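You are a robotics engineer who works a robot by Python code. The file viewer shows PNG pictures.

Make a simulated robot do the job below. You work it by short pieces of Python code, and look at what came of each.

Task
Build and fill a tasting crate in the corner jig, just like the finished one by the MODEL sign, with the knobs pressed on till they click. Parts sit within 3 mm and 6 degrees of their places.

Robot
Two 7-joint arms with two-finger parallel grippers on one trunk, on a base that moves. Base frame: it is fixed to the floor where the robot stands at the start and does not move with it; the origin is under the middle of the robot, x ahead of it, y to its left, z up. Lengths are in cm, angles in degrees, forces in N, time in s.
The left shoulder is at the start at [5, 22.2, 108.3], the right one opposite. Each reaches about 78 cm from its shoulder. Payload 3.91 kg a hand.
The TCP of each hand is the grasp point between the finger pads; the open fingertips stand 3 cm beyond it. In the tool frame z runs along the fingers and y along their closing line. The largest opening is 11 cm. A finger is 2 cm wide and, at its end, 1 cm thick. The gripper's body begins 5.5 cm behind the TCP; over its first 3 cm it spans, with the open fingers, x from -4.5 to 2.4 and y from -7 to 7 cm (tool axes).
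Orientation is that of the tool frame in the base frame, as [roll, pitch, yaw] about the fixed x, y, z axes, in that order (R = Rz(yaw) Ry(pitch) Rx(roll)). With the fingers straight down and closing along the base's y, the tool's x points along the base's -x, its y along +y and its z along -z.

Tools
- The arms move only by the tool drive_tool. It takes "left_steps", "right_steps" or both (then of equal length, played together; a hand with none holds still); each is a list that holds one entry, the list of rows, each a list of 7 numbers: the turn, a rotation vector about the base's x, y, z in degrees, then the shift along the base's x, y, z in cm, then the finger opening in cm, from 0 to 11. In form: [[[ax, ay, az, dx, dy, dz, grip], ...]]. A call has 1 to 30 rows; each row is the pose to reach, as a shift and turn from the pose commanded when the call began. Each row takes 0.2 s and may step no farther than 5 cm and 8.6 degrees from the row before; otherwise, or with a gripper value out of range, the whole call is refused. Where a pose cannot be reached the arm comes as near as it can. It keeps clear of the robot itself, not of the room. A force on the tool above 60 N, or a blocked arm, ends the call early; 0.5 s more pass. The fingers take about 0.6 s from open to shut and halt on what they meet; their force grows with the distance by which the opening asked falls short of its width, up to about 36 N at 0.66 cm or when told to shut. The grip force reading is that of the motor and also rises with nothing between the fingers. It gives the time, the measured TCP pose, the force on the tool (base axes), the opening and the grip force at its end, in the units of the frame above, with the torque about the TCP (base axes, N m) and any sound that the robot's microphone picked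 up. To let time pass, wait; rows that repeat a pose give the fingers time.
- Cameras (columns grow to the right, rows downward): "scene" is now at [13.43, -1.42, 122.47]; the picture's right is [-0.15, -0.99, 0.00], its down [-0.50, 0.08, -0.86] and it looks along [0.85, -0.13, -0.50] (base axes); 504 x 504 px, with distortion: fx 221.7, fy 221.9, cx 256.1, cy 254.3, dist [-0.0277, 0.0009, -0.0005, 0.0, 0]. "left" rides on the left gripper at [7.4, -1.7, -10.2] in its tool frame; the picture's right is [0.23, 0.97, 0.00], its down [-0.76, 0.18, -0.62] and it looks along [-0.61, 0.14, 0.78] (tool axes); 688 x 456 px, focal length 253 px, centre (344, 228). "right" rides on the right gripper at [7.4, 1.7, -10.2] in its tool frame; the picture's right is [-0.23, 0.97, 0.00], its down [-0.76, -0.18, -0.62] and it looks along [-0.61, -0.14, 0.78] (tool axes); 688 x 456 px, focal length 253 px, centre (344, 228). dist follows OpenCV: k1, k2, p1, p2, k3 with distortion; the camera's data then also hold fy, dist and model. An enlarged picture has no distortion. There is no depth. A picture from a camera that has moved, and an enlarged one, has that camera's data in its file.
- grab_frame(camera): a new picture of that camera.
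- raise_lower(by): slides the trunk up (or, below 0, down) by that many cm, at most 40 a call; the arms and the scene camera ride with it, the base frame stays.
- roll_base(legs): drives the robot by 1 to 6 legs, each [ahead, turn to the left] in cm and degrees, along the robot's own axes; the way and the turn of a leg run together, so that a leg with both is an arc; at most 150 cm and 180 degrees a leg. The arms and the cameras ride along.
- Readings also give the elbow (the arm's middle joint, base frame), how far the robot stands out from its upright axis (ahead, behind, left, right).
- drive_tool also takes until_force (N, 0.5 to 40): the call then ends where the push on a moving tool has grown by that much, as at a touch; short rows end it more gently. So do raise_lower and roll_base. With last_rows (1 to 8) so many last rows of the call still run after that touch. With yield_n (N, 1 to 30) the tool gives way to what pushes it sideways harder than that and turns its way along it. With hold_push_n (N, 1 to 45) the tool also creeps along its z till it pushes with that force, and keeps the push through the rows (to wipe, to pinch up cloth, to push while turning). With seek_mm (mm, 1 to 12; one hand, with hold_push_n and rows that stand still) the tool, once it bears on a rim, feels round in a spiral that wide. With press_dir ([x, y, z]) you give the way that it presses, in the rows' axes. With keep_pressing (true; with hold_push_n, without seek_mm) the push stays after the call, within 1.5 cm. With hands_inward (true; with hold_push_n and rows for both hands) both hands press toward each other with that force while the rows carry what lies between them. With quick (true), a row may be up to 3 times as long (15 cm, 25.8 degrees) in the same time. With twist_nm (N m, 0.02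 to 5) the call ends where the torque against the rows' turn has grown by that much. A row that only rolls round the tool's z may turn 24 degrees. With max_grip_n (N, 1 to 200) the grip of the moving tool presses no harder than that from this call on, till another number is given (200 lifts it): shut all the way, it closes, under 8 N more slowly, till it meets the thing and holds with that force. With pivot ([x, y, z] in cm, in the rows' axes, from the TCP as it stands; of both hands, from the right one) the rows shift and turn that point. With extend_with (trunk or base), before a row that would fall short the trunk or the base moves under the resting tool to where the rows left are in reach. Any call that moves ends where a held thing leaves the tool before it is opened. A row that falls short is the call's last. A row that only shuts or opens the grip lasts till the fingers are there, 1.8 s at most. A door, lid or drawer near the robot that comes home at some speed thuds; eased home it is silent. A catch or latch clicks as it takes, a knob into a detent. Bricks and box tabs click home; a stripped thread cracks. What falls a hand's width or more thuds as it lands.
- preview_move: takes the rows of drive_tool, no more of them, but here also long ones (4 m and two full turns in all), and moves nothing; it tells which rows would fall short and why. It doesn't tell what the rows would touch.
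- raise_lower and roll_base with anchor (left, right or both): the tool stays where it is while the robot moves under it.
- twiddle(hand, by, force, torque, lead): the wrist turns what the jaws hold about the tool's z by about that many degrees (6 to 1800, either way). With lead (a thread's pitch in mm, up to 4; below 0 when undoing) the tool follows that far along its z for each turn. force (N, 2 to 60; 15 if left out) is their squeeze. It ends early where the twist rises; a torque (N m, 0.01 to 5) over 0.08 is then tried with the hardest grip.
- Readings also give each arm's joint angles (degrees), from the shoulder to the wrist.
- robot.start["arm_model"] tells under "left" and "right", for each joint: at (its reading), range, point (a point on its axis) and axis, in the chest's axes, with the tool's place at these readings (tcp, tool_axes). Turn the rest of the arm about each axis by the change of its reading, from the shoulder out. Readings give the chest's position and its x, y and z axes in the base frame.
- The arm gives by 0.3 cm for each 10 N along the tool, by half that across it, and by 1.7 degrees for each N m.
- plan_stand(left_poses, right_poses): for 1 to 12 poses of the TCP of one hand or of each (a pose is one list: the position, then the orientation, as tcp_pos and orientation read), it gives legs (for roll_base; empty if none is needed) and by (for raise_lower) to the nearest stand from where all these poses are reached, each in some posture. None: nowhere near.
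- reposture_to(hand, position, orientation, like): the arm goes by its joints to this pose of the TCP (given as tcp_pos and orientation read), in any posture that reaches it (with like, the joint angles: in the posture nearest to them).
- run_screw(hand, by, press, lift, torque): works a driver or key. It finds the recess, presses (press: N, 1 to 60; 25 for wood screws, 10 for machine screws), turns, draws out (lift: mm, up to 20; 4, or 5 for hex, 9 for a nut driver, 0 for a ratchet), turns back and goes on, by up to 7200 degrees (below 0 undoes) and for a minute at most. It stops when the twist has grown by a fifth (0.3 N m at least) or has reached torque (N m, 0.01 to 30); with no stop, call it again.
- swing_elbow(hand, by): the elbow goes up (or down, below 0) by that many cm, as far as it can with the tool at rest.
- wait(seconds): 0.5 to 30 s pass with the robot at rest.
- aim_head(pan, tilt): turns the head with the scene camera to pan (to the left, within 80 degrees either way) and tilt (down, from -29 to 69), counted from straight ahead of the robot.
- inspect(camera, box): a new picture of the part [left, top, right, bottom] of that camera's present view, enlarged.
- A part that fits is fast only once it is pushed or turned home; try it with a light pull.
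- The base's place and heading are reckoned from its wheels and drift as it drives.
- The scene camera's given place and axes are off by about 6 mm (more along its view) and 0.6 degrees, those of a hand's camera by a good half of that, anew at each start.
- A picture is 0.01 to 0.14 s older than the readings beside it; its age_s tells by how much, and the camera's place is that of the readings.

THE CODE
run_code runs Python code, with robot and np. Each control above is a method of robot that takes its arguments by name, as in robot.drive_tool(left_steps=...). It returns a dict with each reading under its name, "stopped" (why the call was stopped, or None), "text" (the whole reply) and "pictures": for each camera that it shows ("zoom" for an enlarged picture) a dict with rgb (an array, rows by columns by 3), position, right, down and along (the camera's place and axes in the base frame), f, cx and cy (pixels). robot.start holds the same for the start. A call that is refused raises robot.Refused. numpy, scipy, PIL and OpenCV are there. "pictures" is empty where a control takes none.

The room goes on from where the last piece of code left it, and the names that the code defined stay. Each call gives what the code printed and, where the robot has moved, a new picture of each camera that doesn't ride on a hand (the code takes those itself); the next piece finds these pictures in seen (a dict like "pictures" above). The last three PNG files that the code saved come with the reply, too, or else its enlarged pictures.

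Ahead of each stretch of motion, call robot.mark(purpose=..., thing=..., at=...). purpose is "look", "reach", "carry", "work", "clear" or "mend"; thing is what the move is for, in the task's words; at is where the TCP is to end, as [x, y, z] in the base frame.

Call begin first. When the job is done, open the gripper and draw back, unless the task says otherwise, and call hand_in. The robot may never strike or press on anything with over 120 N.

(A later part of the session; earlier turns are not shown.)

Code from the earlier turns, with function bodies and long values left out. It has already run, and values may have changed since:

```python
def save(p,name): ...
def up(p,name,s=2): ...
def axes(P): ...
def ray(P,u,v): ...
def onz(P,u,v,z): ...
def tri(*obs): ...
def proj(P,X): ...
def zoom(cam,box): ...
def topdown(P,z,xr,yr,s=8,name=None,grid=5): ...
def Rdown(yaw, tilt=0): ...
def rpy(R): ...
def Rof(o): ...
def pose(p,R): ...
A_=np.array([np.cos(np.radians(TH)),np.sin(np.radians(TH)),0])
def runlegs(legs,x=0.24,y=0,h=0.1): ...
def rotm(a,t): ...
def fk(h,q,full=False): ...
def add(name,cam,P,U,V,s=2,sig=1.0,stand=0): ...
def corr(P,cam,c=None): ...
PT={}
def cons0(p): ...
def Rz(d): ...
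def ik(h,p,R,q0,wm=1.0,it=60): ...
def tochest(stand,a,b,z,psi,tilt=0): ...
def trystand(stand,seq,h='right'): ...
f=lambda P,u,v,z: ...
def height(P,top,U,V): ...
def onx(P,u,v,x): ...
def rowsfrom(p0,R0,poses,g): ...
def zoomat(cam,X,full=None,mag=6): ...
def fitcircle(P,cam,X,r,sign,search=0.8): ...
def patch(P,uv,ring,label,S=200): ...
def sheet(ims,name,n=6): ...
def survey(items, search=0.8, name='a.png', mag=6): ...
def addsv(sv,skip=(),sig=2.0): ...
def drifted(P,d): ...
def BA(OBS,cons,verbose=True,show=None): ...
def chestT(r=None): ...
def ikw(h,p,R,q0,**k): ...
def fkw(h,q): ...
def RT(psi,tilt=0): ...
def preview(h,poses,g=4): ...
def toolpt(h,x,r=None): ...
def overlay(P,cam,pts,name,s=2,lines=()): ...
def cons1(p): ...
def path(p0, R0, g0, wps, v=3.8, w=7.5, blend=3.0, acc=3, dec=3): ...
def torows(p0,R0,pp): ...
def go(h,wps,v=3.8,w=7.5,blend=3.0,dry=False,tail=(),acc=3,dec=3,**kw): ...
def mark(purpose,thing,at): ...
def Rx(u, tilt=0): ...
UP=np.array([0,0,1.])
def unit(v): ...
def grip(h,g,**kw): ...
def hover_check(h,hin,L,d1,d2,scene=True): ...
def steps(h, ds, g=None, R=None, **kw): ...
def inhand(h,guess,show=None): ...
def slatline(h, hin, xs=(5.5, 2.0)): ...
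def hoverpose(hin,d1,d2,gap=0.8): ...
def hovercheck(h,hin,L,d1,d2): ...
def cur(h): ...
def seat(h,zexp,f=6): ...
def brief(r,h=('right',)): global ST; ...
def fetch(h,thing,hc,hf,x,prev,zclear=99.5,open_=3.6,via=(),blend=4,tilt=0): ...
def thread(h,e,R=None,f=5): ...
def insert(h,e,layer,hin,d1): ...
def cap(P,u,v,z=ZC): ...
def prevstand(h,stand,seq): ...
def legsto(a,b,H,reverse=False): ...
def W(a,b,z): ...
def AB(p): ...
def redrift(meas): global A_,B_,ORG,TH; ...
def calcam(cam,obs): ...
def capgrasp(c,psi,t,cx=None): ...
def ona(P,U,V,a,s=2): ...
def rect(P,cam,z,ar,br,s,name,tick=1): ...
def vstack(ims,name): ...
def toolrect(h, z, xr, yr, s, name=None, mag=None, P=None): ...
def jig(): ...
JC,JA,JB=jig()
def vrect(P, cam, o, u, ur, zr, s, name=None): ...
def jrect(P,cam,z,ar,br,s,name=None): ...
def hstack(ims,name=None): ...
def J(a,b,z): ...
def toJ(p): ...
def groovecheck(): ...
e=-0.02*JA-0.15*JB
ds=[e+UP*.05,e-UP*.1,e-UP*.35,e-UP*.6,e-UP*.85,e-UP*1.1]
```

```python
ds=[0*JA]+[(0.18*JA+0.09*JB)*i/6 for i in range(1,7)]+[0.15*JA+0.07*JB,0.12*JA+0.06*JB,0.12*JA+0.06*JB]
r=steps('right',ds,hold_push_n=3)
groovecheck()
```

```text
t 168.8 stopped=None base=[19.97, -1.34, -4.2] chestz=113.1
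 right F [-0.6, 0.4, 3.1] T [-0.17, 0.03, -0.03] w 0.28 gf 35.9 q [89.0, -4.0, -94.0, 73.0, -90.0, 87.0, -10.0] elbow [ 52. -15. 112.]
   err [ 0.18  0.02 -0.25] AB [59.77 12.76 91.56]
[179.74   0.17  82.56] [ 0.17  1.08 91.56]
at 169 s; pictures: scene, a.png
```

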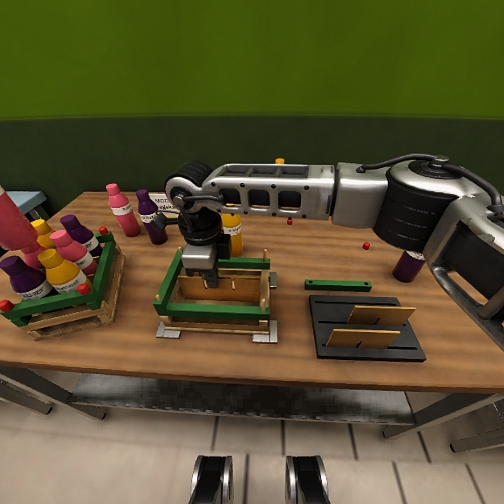

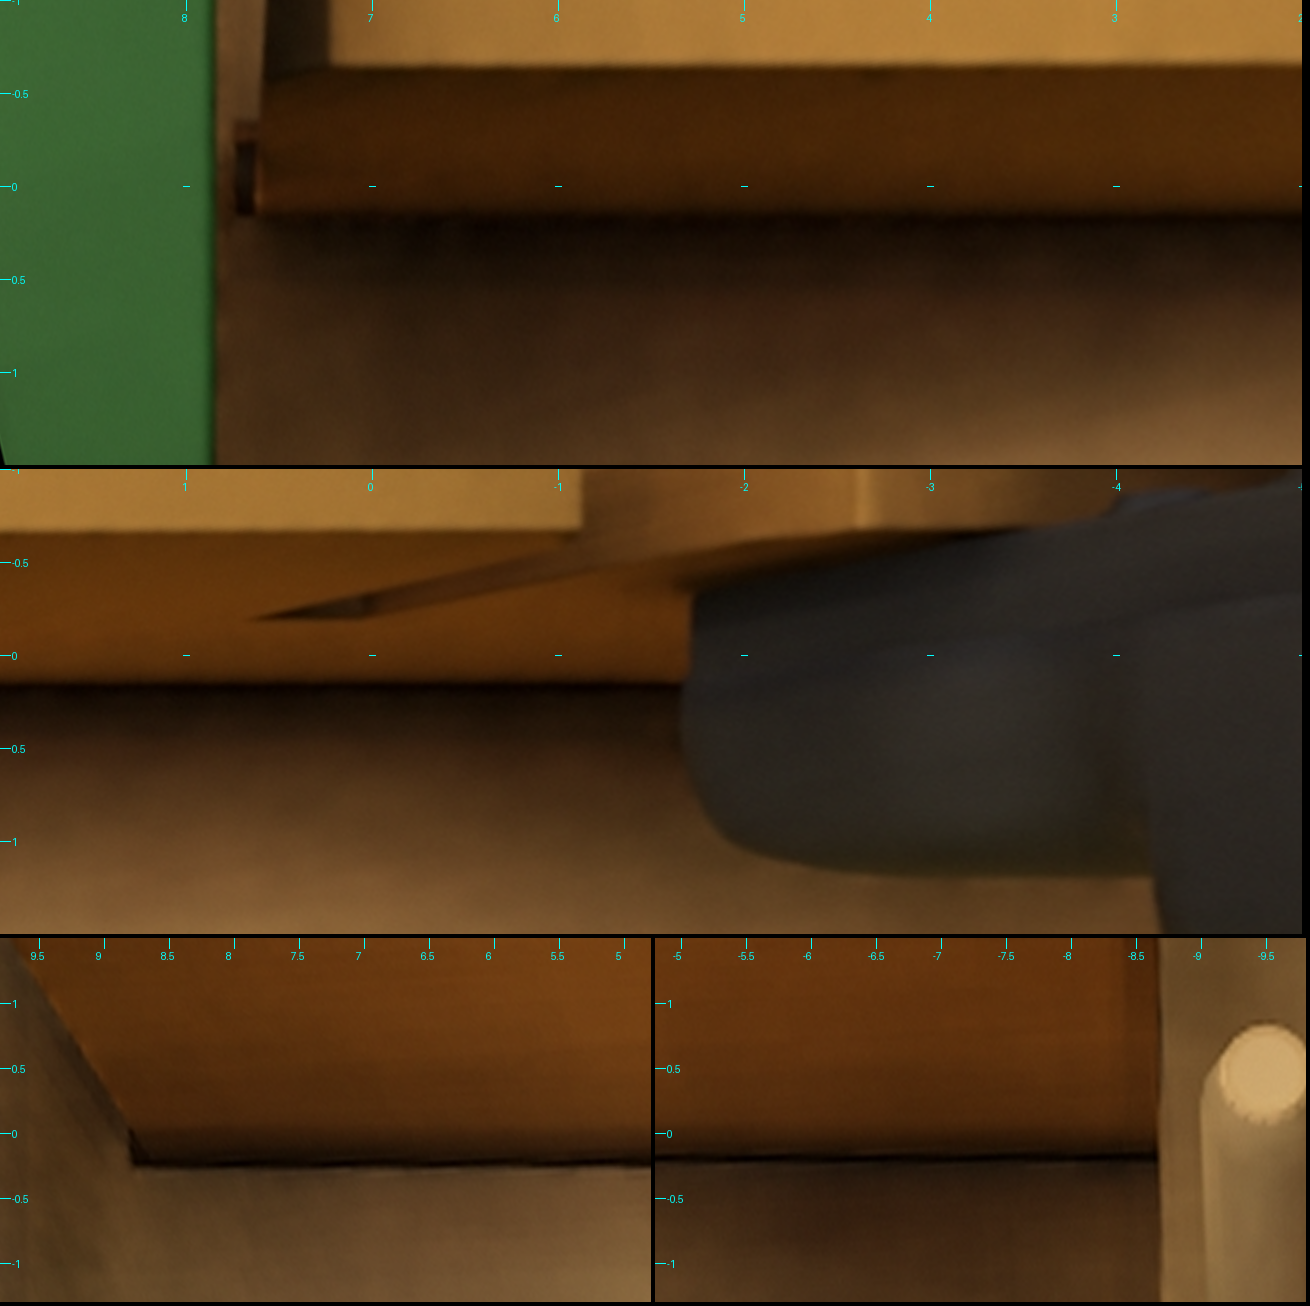

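```python
ds=[(0.12*JB-0.03*JA)*i/5 for i in range(1,6)]+[0.12*JB-0.03*JA]*4
r=steps('right',ds,hold_push_n=3)
groovecheck()
```

```text
t 171.1 stopped=None base=[19.97, -1.34, -4.2] chestz=113.1
 right F [-0.2, -0.2, -0.2] T [-0.07, 0.0, -0.03] w 0.28 gf 36.2 q [89.0, -4.0, -94.0, 73.0, -90.0, 86.0, -10.0] elbow [ 52. -15. 112.]
   err [-0.06 -0.1  -0.16] AB [59.69 12.77 91.4 ]
[179.65  -0.04  82.72] [ 0.08  1.1  91.4 ]
at 171 s; pictures: scene, a.png
```

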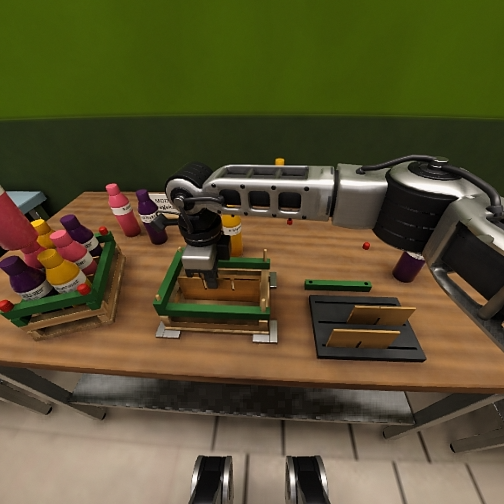

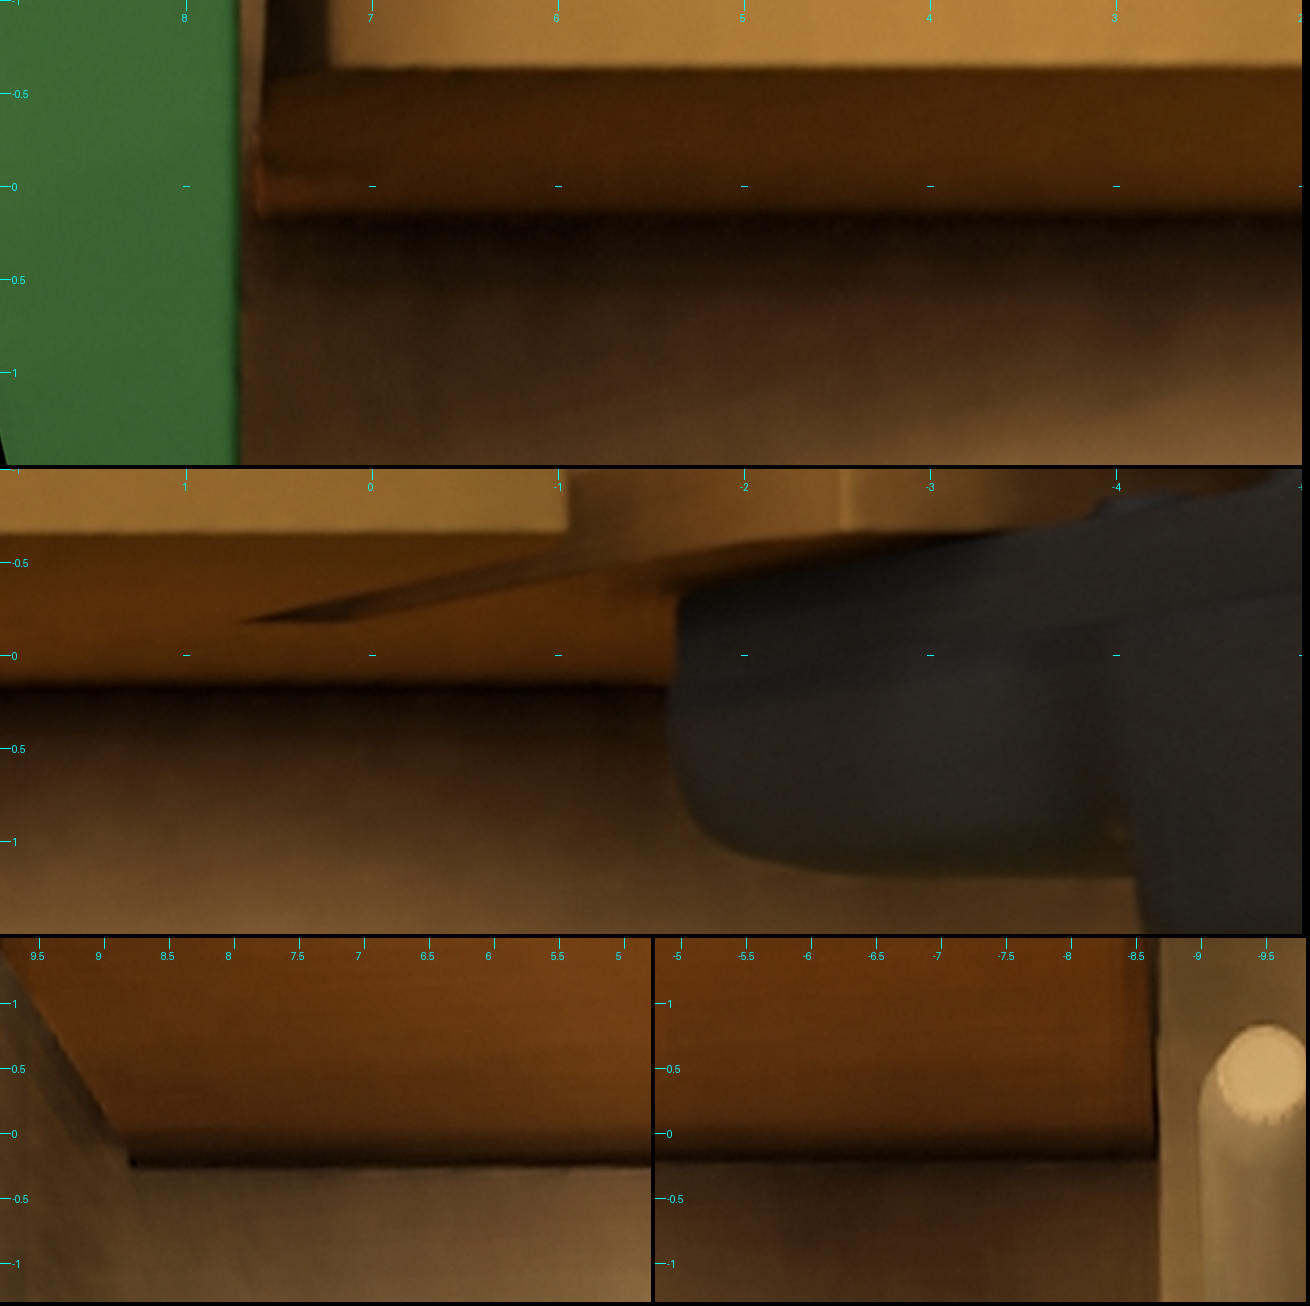

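```python
r=steps('right',[-UP*d for d in (.25,.5,.75,1.0)],until_force=6)
groovecheck()
p,R=cur('right');Z=zoom('scene',[165,235,285,335]);o=JC+((p-JC)@JA-0.22)*JA
vrect(Z,'scene',o,JB,(-10,10),(82,92),60,'b.png')
```

```text
t 172.6 stopped=stopped in row 4 (right hand): the force on the tool changed by as much as was asked; the commanded pose now lies on the row's line, as far along as the tool got base=[19.97, -1.34, -4.2] chestz=113.1
 right F [-0.4, 0.1, 0.0] T [0.01, 0.01, 0.02] w 0.28 gf 36.2 q [88.0, -4.0, -94.0, 73.0, -91.0, 86.0, -10.0] elbow [ 52. -15. 112.]
   err [-0.   -0.05  0.66] AB [59.69 12.72 91.06]
[179.71  -0.17  82.84] [ 0.09  1.05 91.06]
at 173 s; pictures: scene, a.png, b.png
```

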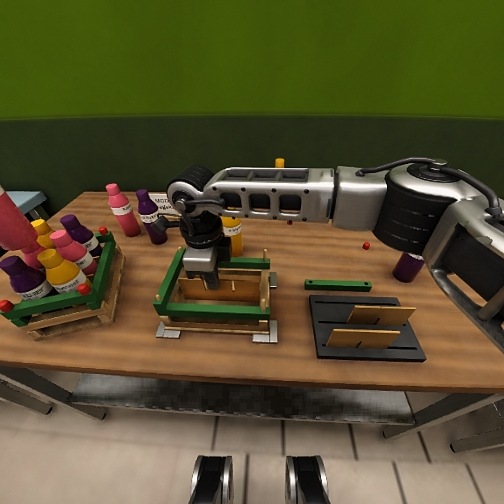

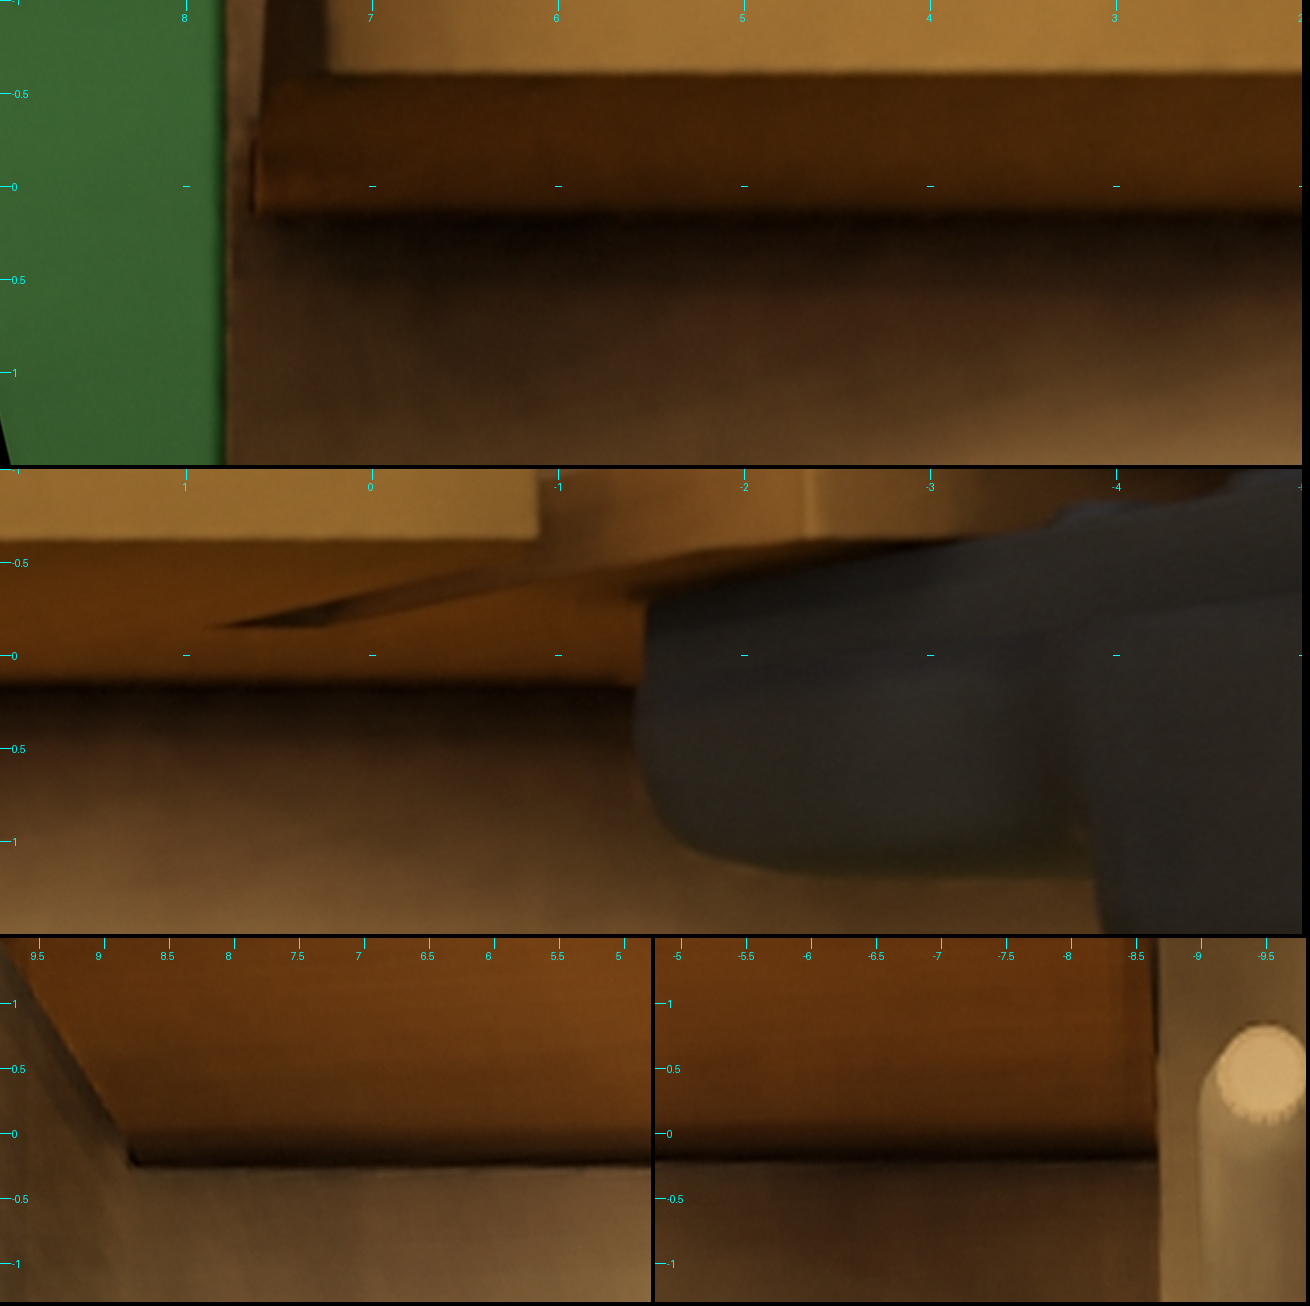

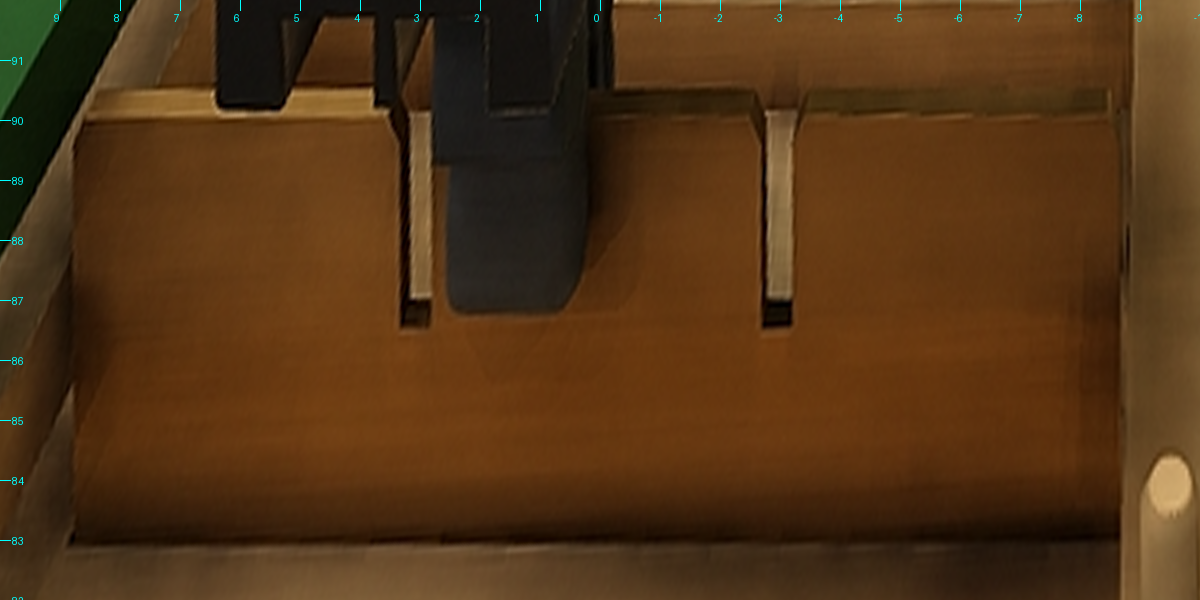

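```python
ZDS=89.55
def fetchdiv(l,r_,prev,thing):
    p,R=cur('right');u=unit((PT[l]-PT[r_])*[1,1,0]);c=(PT[l]+PT[r_])/2;g=c-2.0*u;g[2]=ZDS+1.0;Rg=Rx(u)
    mark('clear',prev,p+UP*8);grip('right',2.4)
    mark('reach',thing,g)
    go('right',[(p*[1,1,0]+UP*99,None,None),(g*[1,1,0]+UP*98,Rg,None),(g+UP*3.5,None,None)],blend=3)
    p,R=cur('right');zt=p[2]-ZDS
    vstack([toolrect('right',zt,(2,8.5),(-1,1),200),toolrect('right',zt,(-5,2),(-1,1),186)],'a.png')
    return g
g=fetchdiv('dMl','dMr','long divider','short divider')
ims=[jrect(zoomat('scene',J(0,b0,90.05),mag=8),'scene',90.05,(-1.3,1.3),(b0-5,b0+5),130) for b0 in (5,-5)];vstack(ims,'b.png')
```

```text
t 173.1 stopped=None base=[19.97, -1.34, -4.2] chestz=113.1
 right F [0.5, 0.2, 1.0] T [-0.03, -0.02, 0.0] w 2.37 gf 0.0 q [88.0, -4.0, -94.0, 73.0, -91.0, 86.0, -10.0] elbow [ 52. -15. 112.]
t 176.4 stopped=None base=[19.97, -1.34, -4.2] chestz=113.3
 right F [0.4, -0.5, -0.2] T [0.0, -0.02, -0.04] w 2.37 gf 0.1 q [89.0, 67.0, -89.0, 124.0, -90.0, 90.0, -30.0] elbow [ 38. -46. 113.]
   err [-0.1   0.1   0.02] [-0.09  0.03 -0.21] AB [ 54.3  -22.79  94.07]
at 176 s; pictures: scene, a.png, b.png
```

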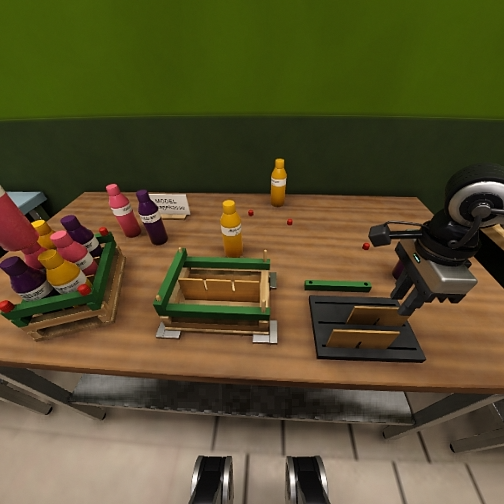

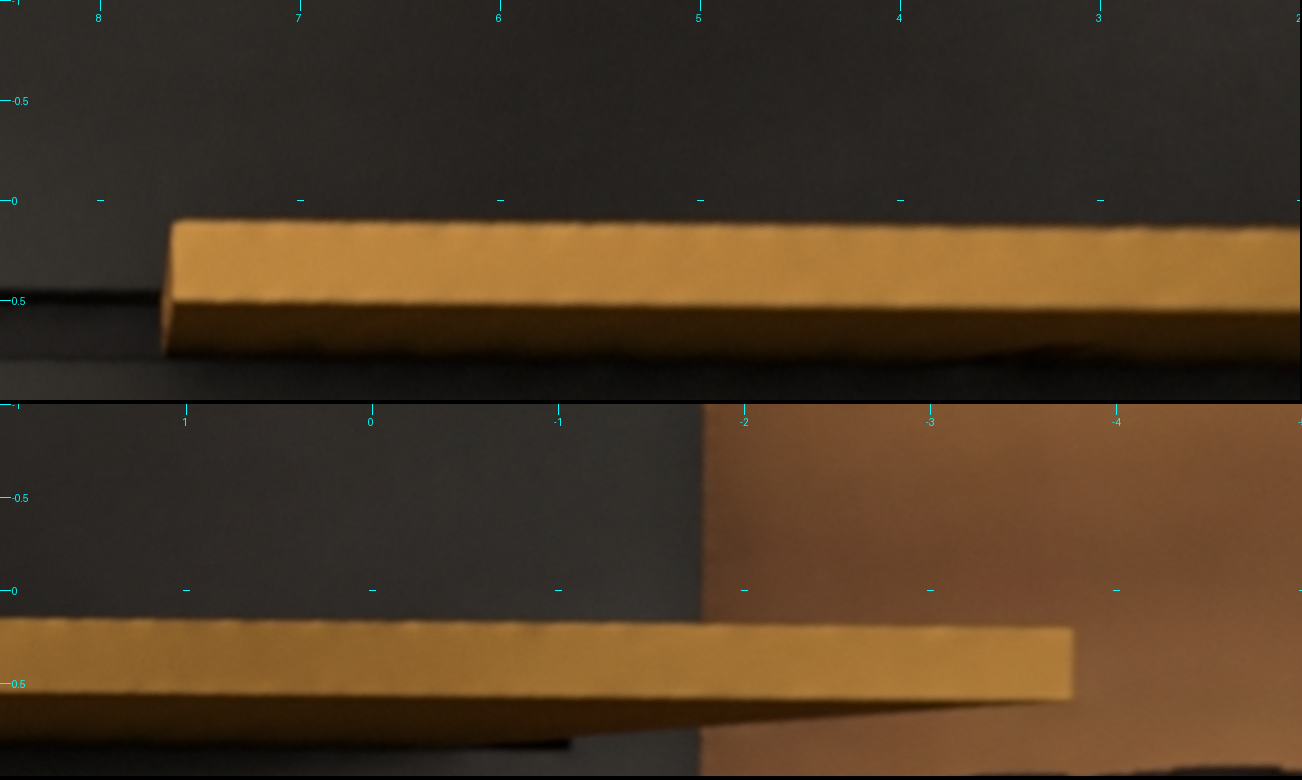

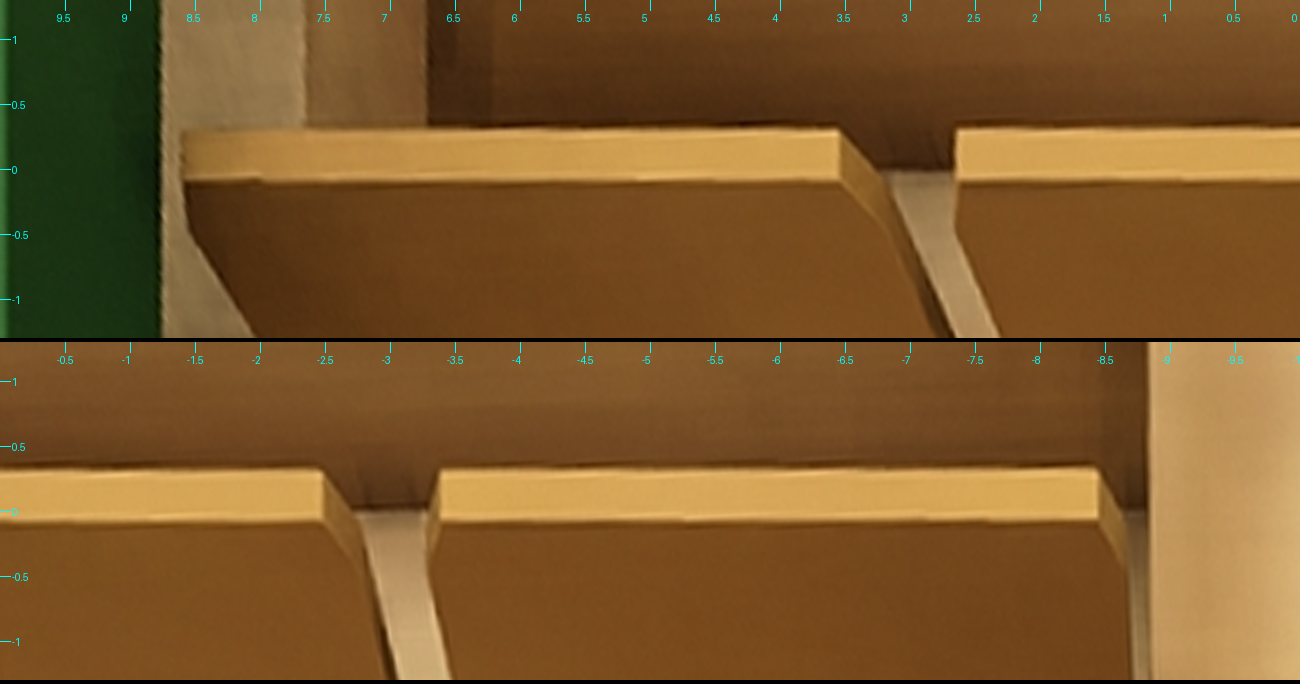

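```python
def takediv(dy,dyaw,xc,slot,thing):
    p,R=cur('right');g=p+R@np.array([xc-2.0,dy,0]);g[2]=ZDS+1.0;Rg=R@Rz(dyaw)
    go('right',[(g,Rg,None)],v=2);grip('right',0)
    gp,R=cur('right');Rp=Rx(-JA);hov=J(2.0,slot,99.0)
    mark('carry',thing,J(2.0,slot,91))
    go('right',[(gp*[1,1,0]+UP*103,None,None),(hov*[1,1,0]+UP*103.5,Rp,None),(hov,None,None)],blend=2.5)
    return gp[2]-ZDS
def divcheck(zt,slot):
    p,R=cur('right');print(rpy(R),toJ(p),'ideal',rpy(Rx(-JA)))
    a=toolrect('right',zt,(2,8.5),(-1,1.5),200)
    b=toolrect('right',p[2]-90.05,(0,8.5),(-1.2,1.8),153)
    c=toolrect('right',p[2]-89.7,(5,8.7),(-1.2,1.8),153)
    Z=zoomat('scene',J(0,slot,92),mag=5)
    vstack([a,b,c],'a.png');vrect(Z,'scene',J(0,toJ(p)[1]-0.2,0),JA,(-8,8),(84,100),50,'b.png');up(Z,'c.png')
zt=takediv(0.365,-0.45,1.93,3.09,'short divider')
divcheck(zt,3.09)
```

```text
t 177.5 stopped=None base=[19.97, -1.34, -4.2] chestz=113.3
 right F [-0.4, 0.3, -0.6] T [-0.01, 0.0, -0.01] w 2.37 gf 0.1 q [84.0, 66.0, -91.0, 122.0, -95.0, 86.0, -31.0] elbow [ 38. -46. 112.]
   err [-0.1   0.02 -0.13] [-0.02  0.04 -0.08] AB [ 54.56 -22.86  90.42]
t 178.1 stopped=None base=[19.97, -1.34, -4.2] chestz=113.3
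 right F [-0.6, -0.1, 0.7] T [0.02, 0.02, -0.01] w 0.28 gf 35.7 q [84.0, 66.0, -91.0, 122.0, -95.0, 86.0, -31.0] elbow [ 38. -46. 112.]
t 182.2 stopped=None base=[19.97, -1.34, -4.2] chestz=113.3
 right F [-0.5, -0.5, -1.0] T [0.02, 0.01, 0.01] w 0.28 gf 36.2 q [94.0, -10.0, -86.0, 60.0, -88.0, 95.0, -107.0] elbow [ 52. -12. 116.]
   err [0.14 0.05 0.03] [-0.09  0.08  0.22] AB [61.75 14.82 99.03]
[-179.9    -0.07  172.85] [ 2.13  3.16 99.03] ideal [180.     0.   172.63]
at 182 s; pictures: scene, a.png, b.png, c.png
```

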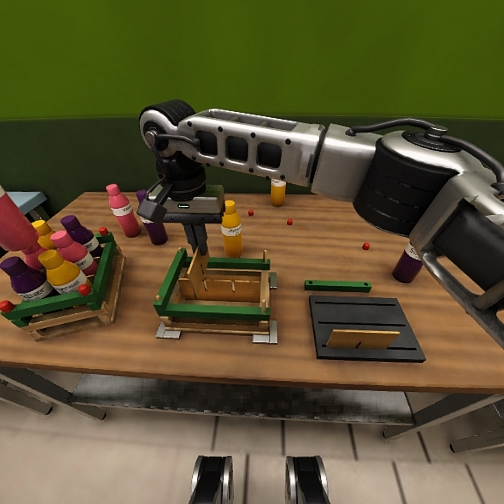

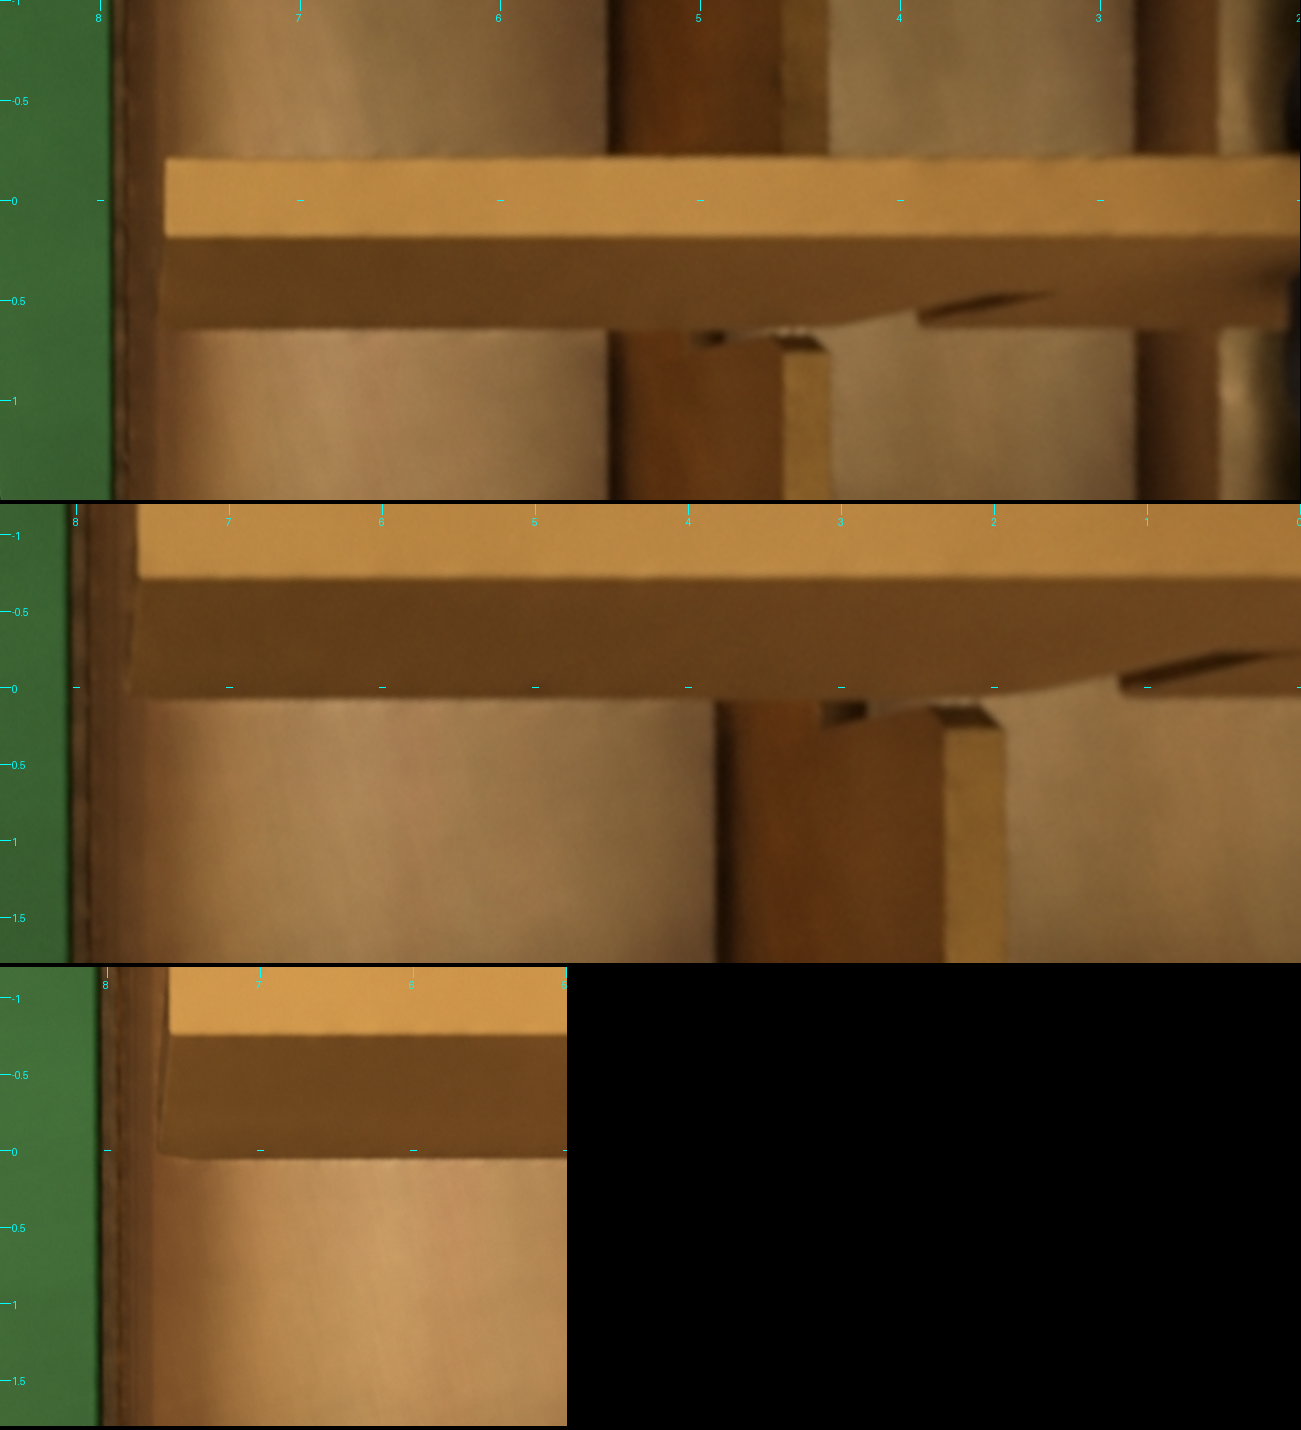

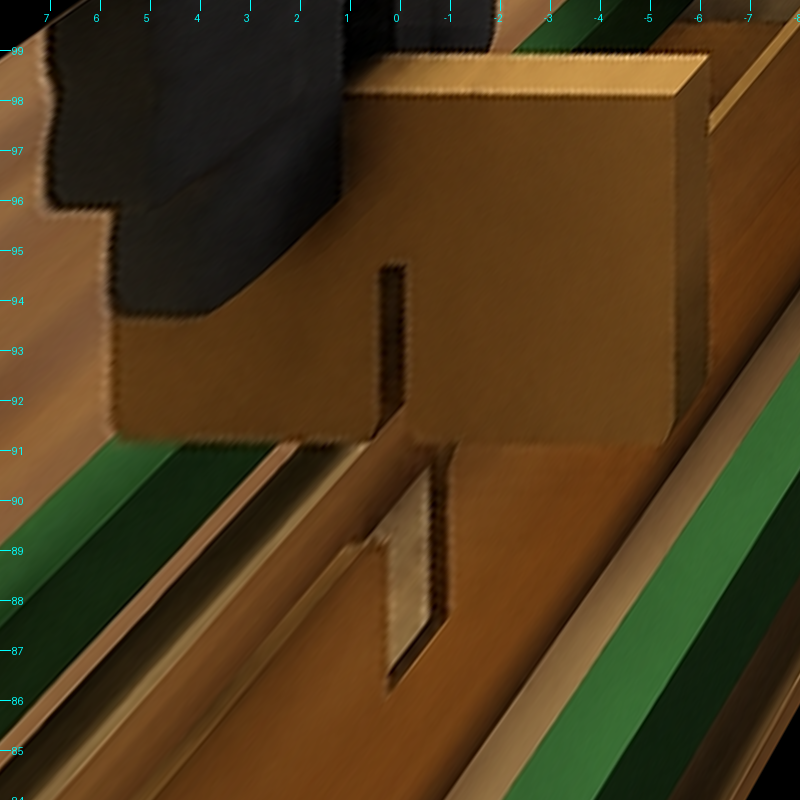

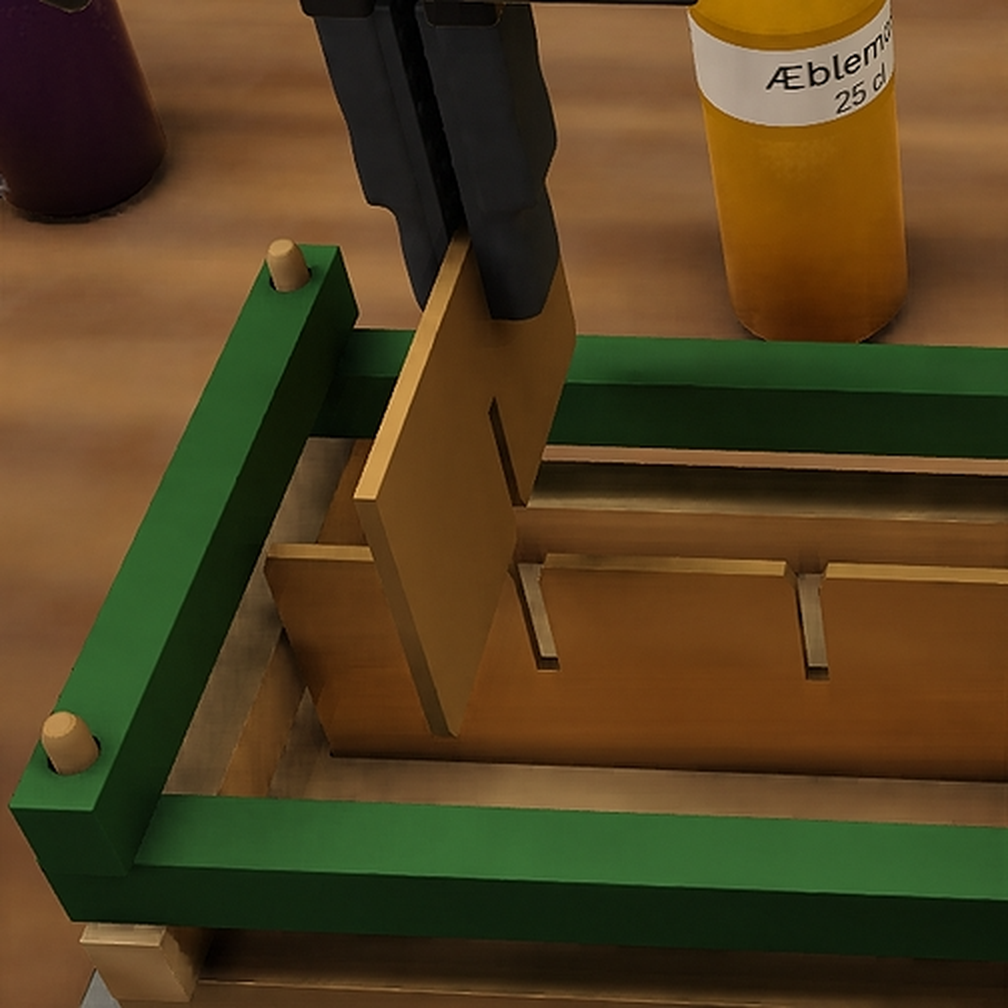

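```python
def lowerdiv(e):
    p,R=cur('right');D=p[2]-(83.1+7.0+zt)+0.3
    ds=[e-UP*.2,e-UP*.6]+[e-UP*(.6+(D-.6)*i/9) for i in range(1,10)]
    r=steps('right',ds,until_force=5)
    p,R=cur('right');print('above seat',p[2]-(83.1+7.0+zt))
    Z=zoom('scene',[160,225,290,345]);up(Z,'c.png')
    R6=robot.grab_frame(camera='right')['pictures']['right'];up(R6,'b.png',1)
lowerdiv(-0.16*JA-0.11*JB)
```

```text
t 186.4 stopped=stopped in row 11 (right hand): the force on the tool changed by as much as was asked; the commanded pose now lies on the row's line, as far along as the tool got base=[19.97, -1.34, -4.2] chestz=113.3
 right F [0.0, -0.1, 0.9] T [-0.04, -0.07, 0.01] w 0.28 gf 36.0 q [87.0, -10.0, -92.0, 61.0, -92.0, 87.0, -106.0] elbow [ 51. -12. 112.]
   err [0.12 0.02 0.42] AB [61.71 14.74 91.09]
above seat 0.11751984167568708
at 186 s; pictures: scene, c.png, b.png
```

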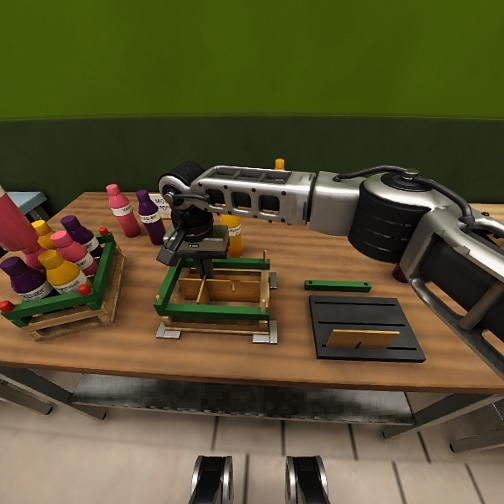

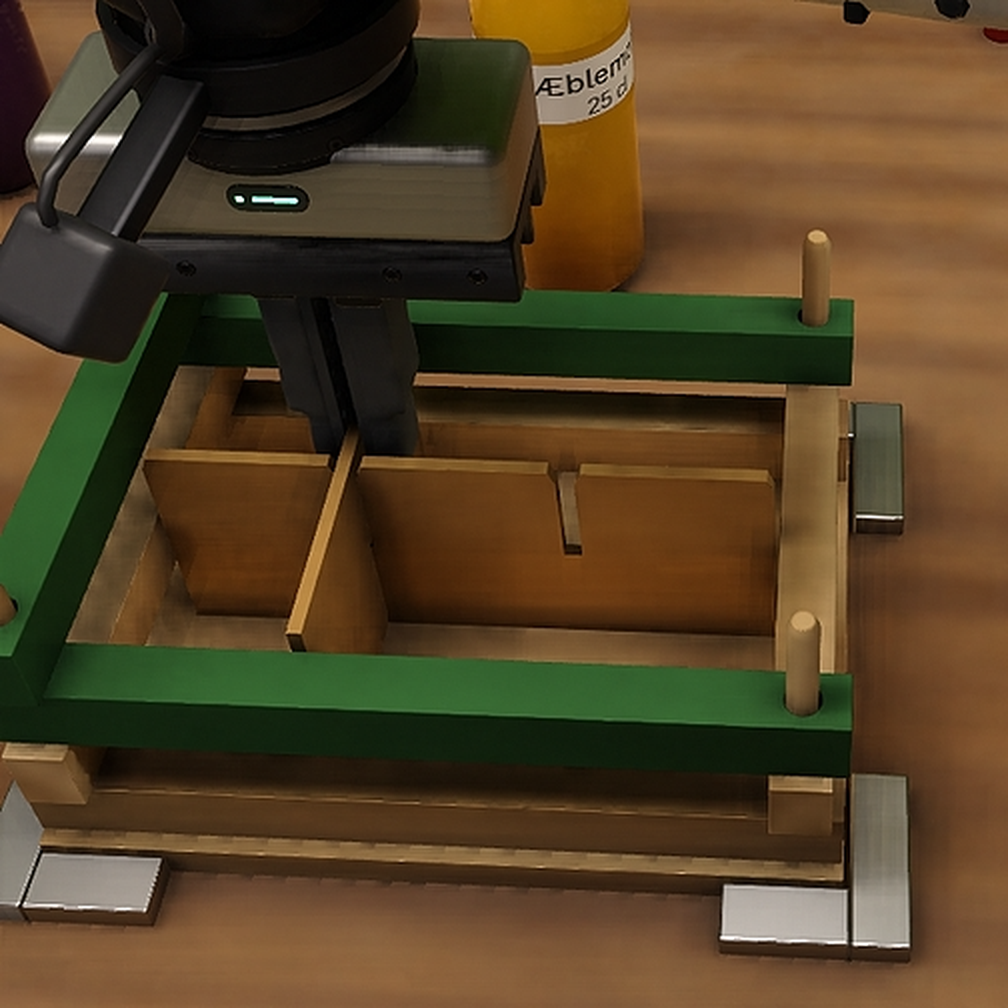

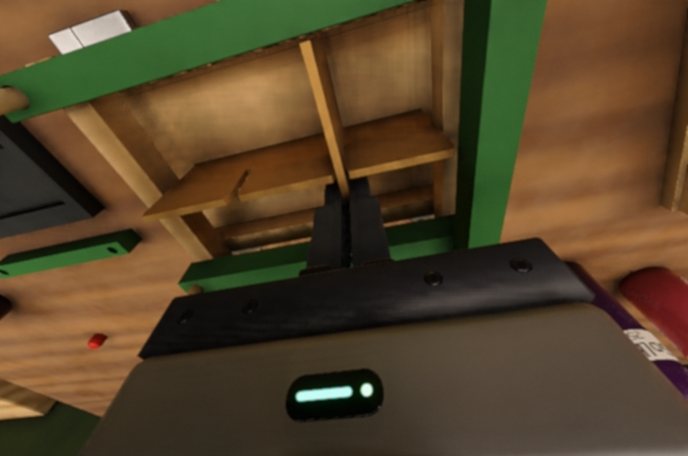

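```python
for n in ('dFl','dFr'): PT[n]=PT[n]+0.15*A_
g=fetchdiv('dFl','dFr','short divider','second short divider')
```

```text
t 187.0 stopped=None base=[19.97, -1.34, -4.2] chestz=113.3
 right F [-0.2, 0.4, 0.0] T [-0.02, 0.0, -0.02] w 2.38 gf 0.2 q [87.0, -10.0, -92.0, 61.0, -92.0, 87.0, -106.0] elbow [ 51. -12. 112.]
t 191.1 stopped=None base=[19.97, -1.34, -4.2] chestz=113.5
 right F [0.0, -0.3, -0.6] T [-0.01, 0.01, 0.02] w 2.38 gf 0.0 q [88.0, 62.0, -89.0, 134.0, -91.0, 90.0, -15.0] elbow [ 40. -45. 113.]
   err [-0.22 -0.17  0.09] [ 0.18  0.2  -0.03] AB [ 49.41 -18.02  94.14]
at 191 s; pictures: scene, a.png
```

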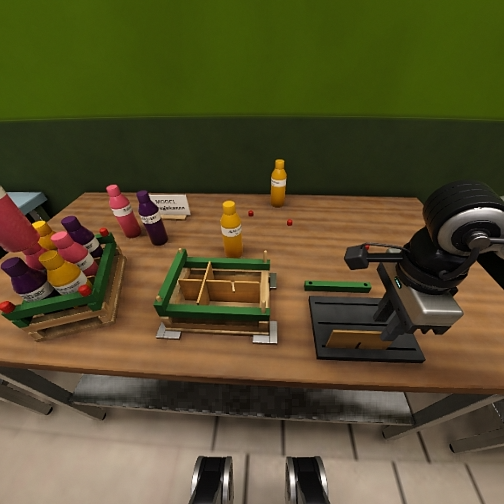

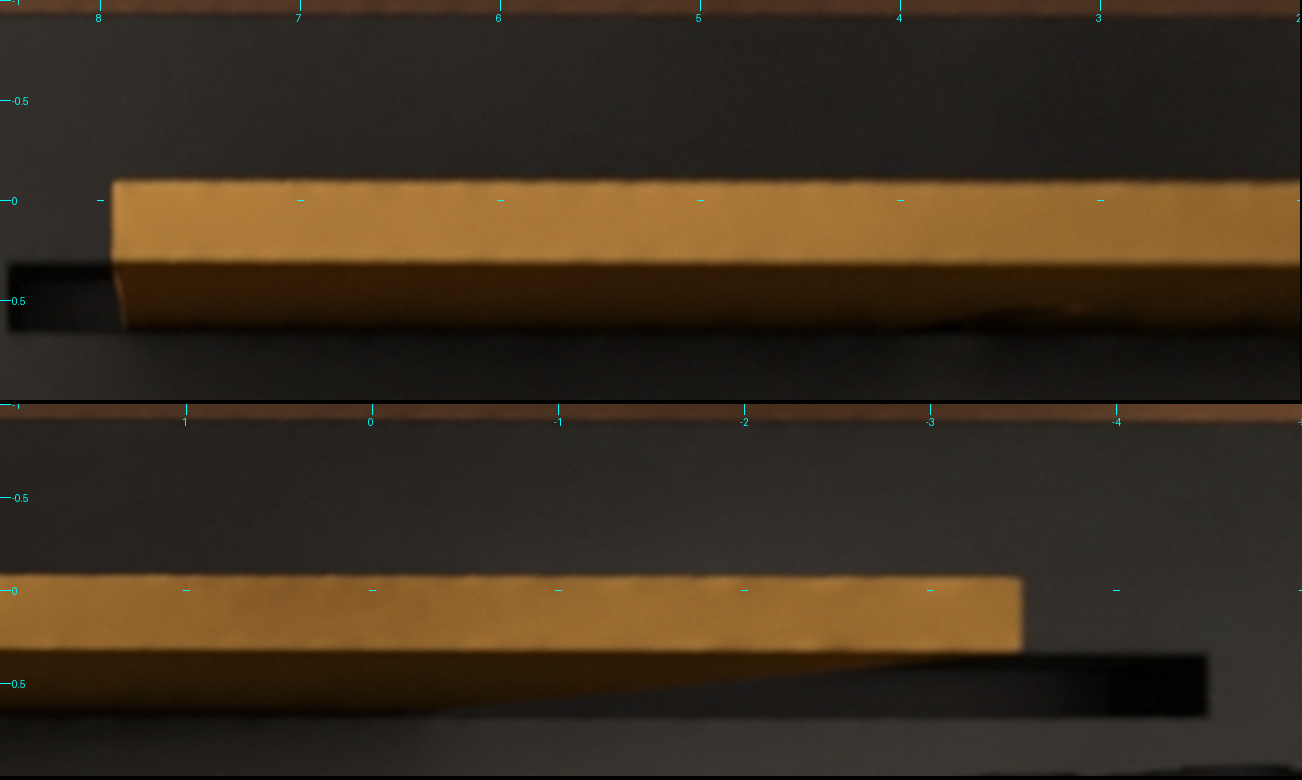

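```python
zt=takediv(0.12,-0.1,2.22,-2.93,'second short divider')
divcheck(zt,-2.93)
```

```text
t 192.1 stopped=None base=[19.97, -1.34, -4.2] chestz=113.5
 right F [0.5, 0.5, 0.1] T [-0.02, 0.01, -0.01] w 2.38 gf 0.1 q [83.0, 61.0, -92.0, 133.0, -97.0, 86.0, -15.0] elbow [ 40. -45. 112.]
   err [ 0.2   0.18 -0.13] [ 0.05 -0.06 -0.15] AB [ 49.71 -17.61  90.42]
t 192.7 stopped=None base=[19.97, -1.34, -4.2] chestz=113.5
 right F [0.0, 0.7, 0.5] T [0.02, -0.02, 0.01] w 0.28 gf 36.6 q [83.0, 61.0, -92.0, 133.0, -97.0, 86.0, -15.0] elbow [ 40. -45. 111.]
t 196.9 stopped=None base=[19.97, -1.34, -4.2] chestz=113.2
 right F [0.3, 0.2, 0.4] T [0.01, -0.02, 0.01] w 0.28 gf 35.9 q [94.0, 3.0, -85.0, 76.0, -88.0, 96.0, -104.0] elbow [ 53. -19. 115.]
   err [0.05 0.16 0.07] [0.38 0.21 0.01] AB [61.6   8.89 99.07]
[179.65  -0.26 172.64] [ 2.03 -2.76 99.07] ideal [180.     0.   172.63]
at 197 s; pictures: scene, a.png, b.png, c.png
```

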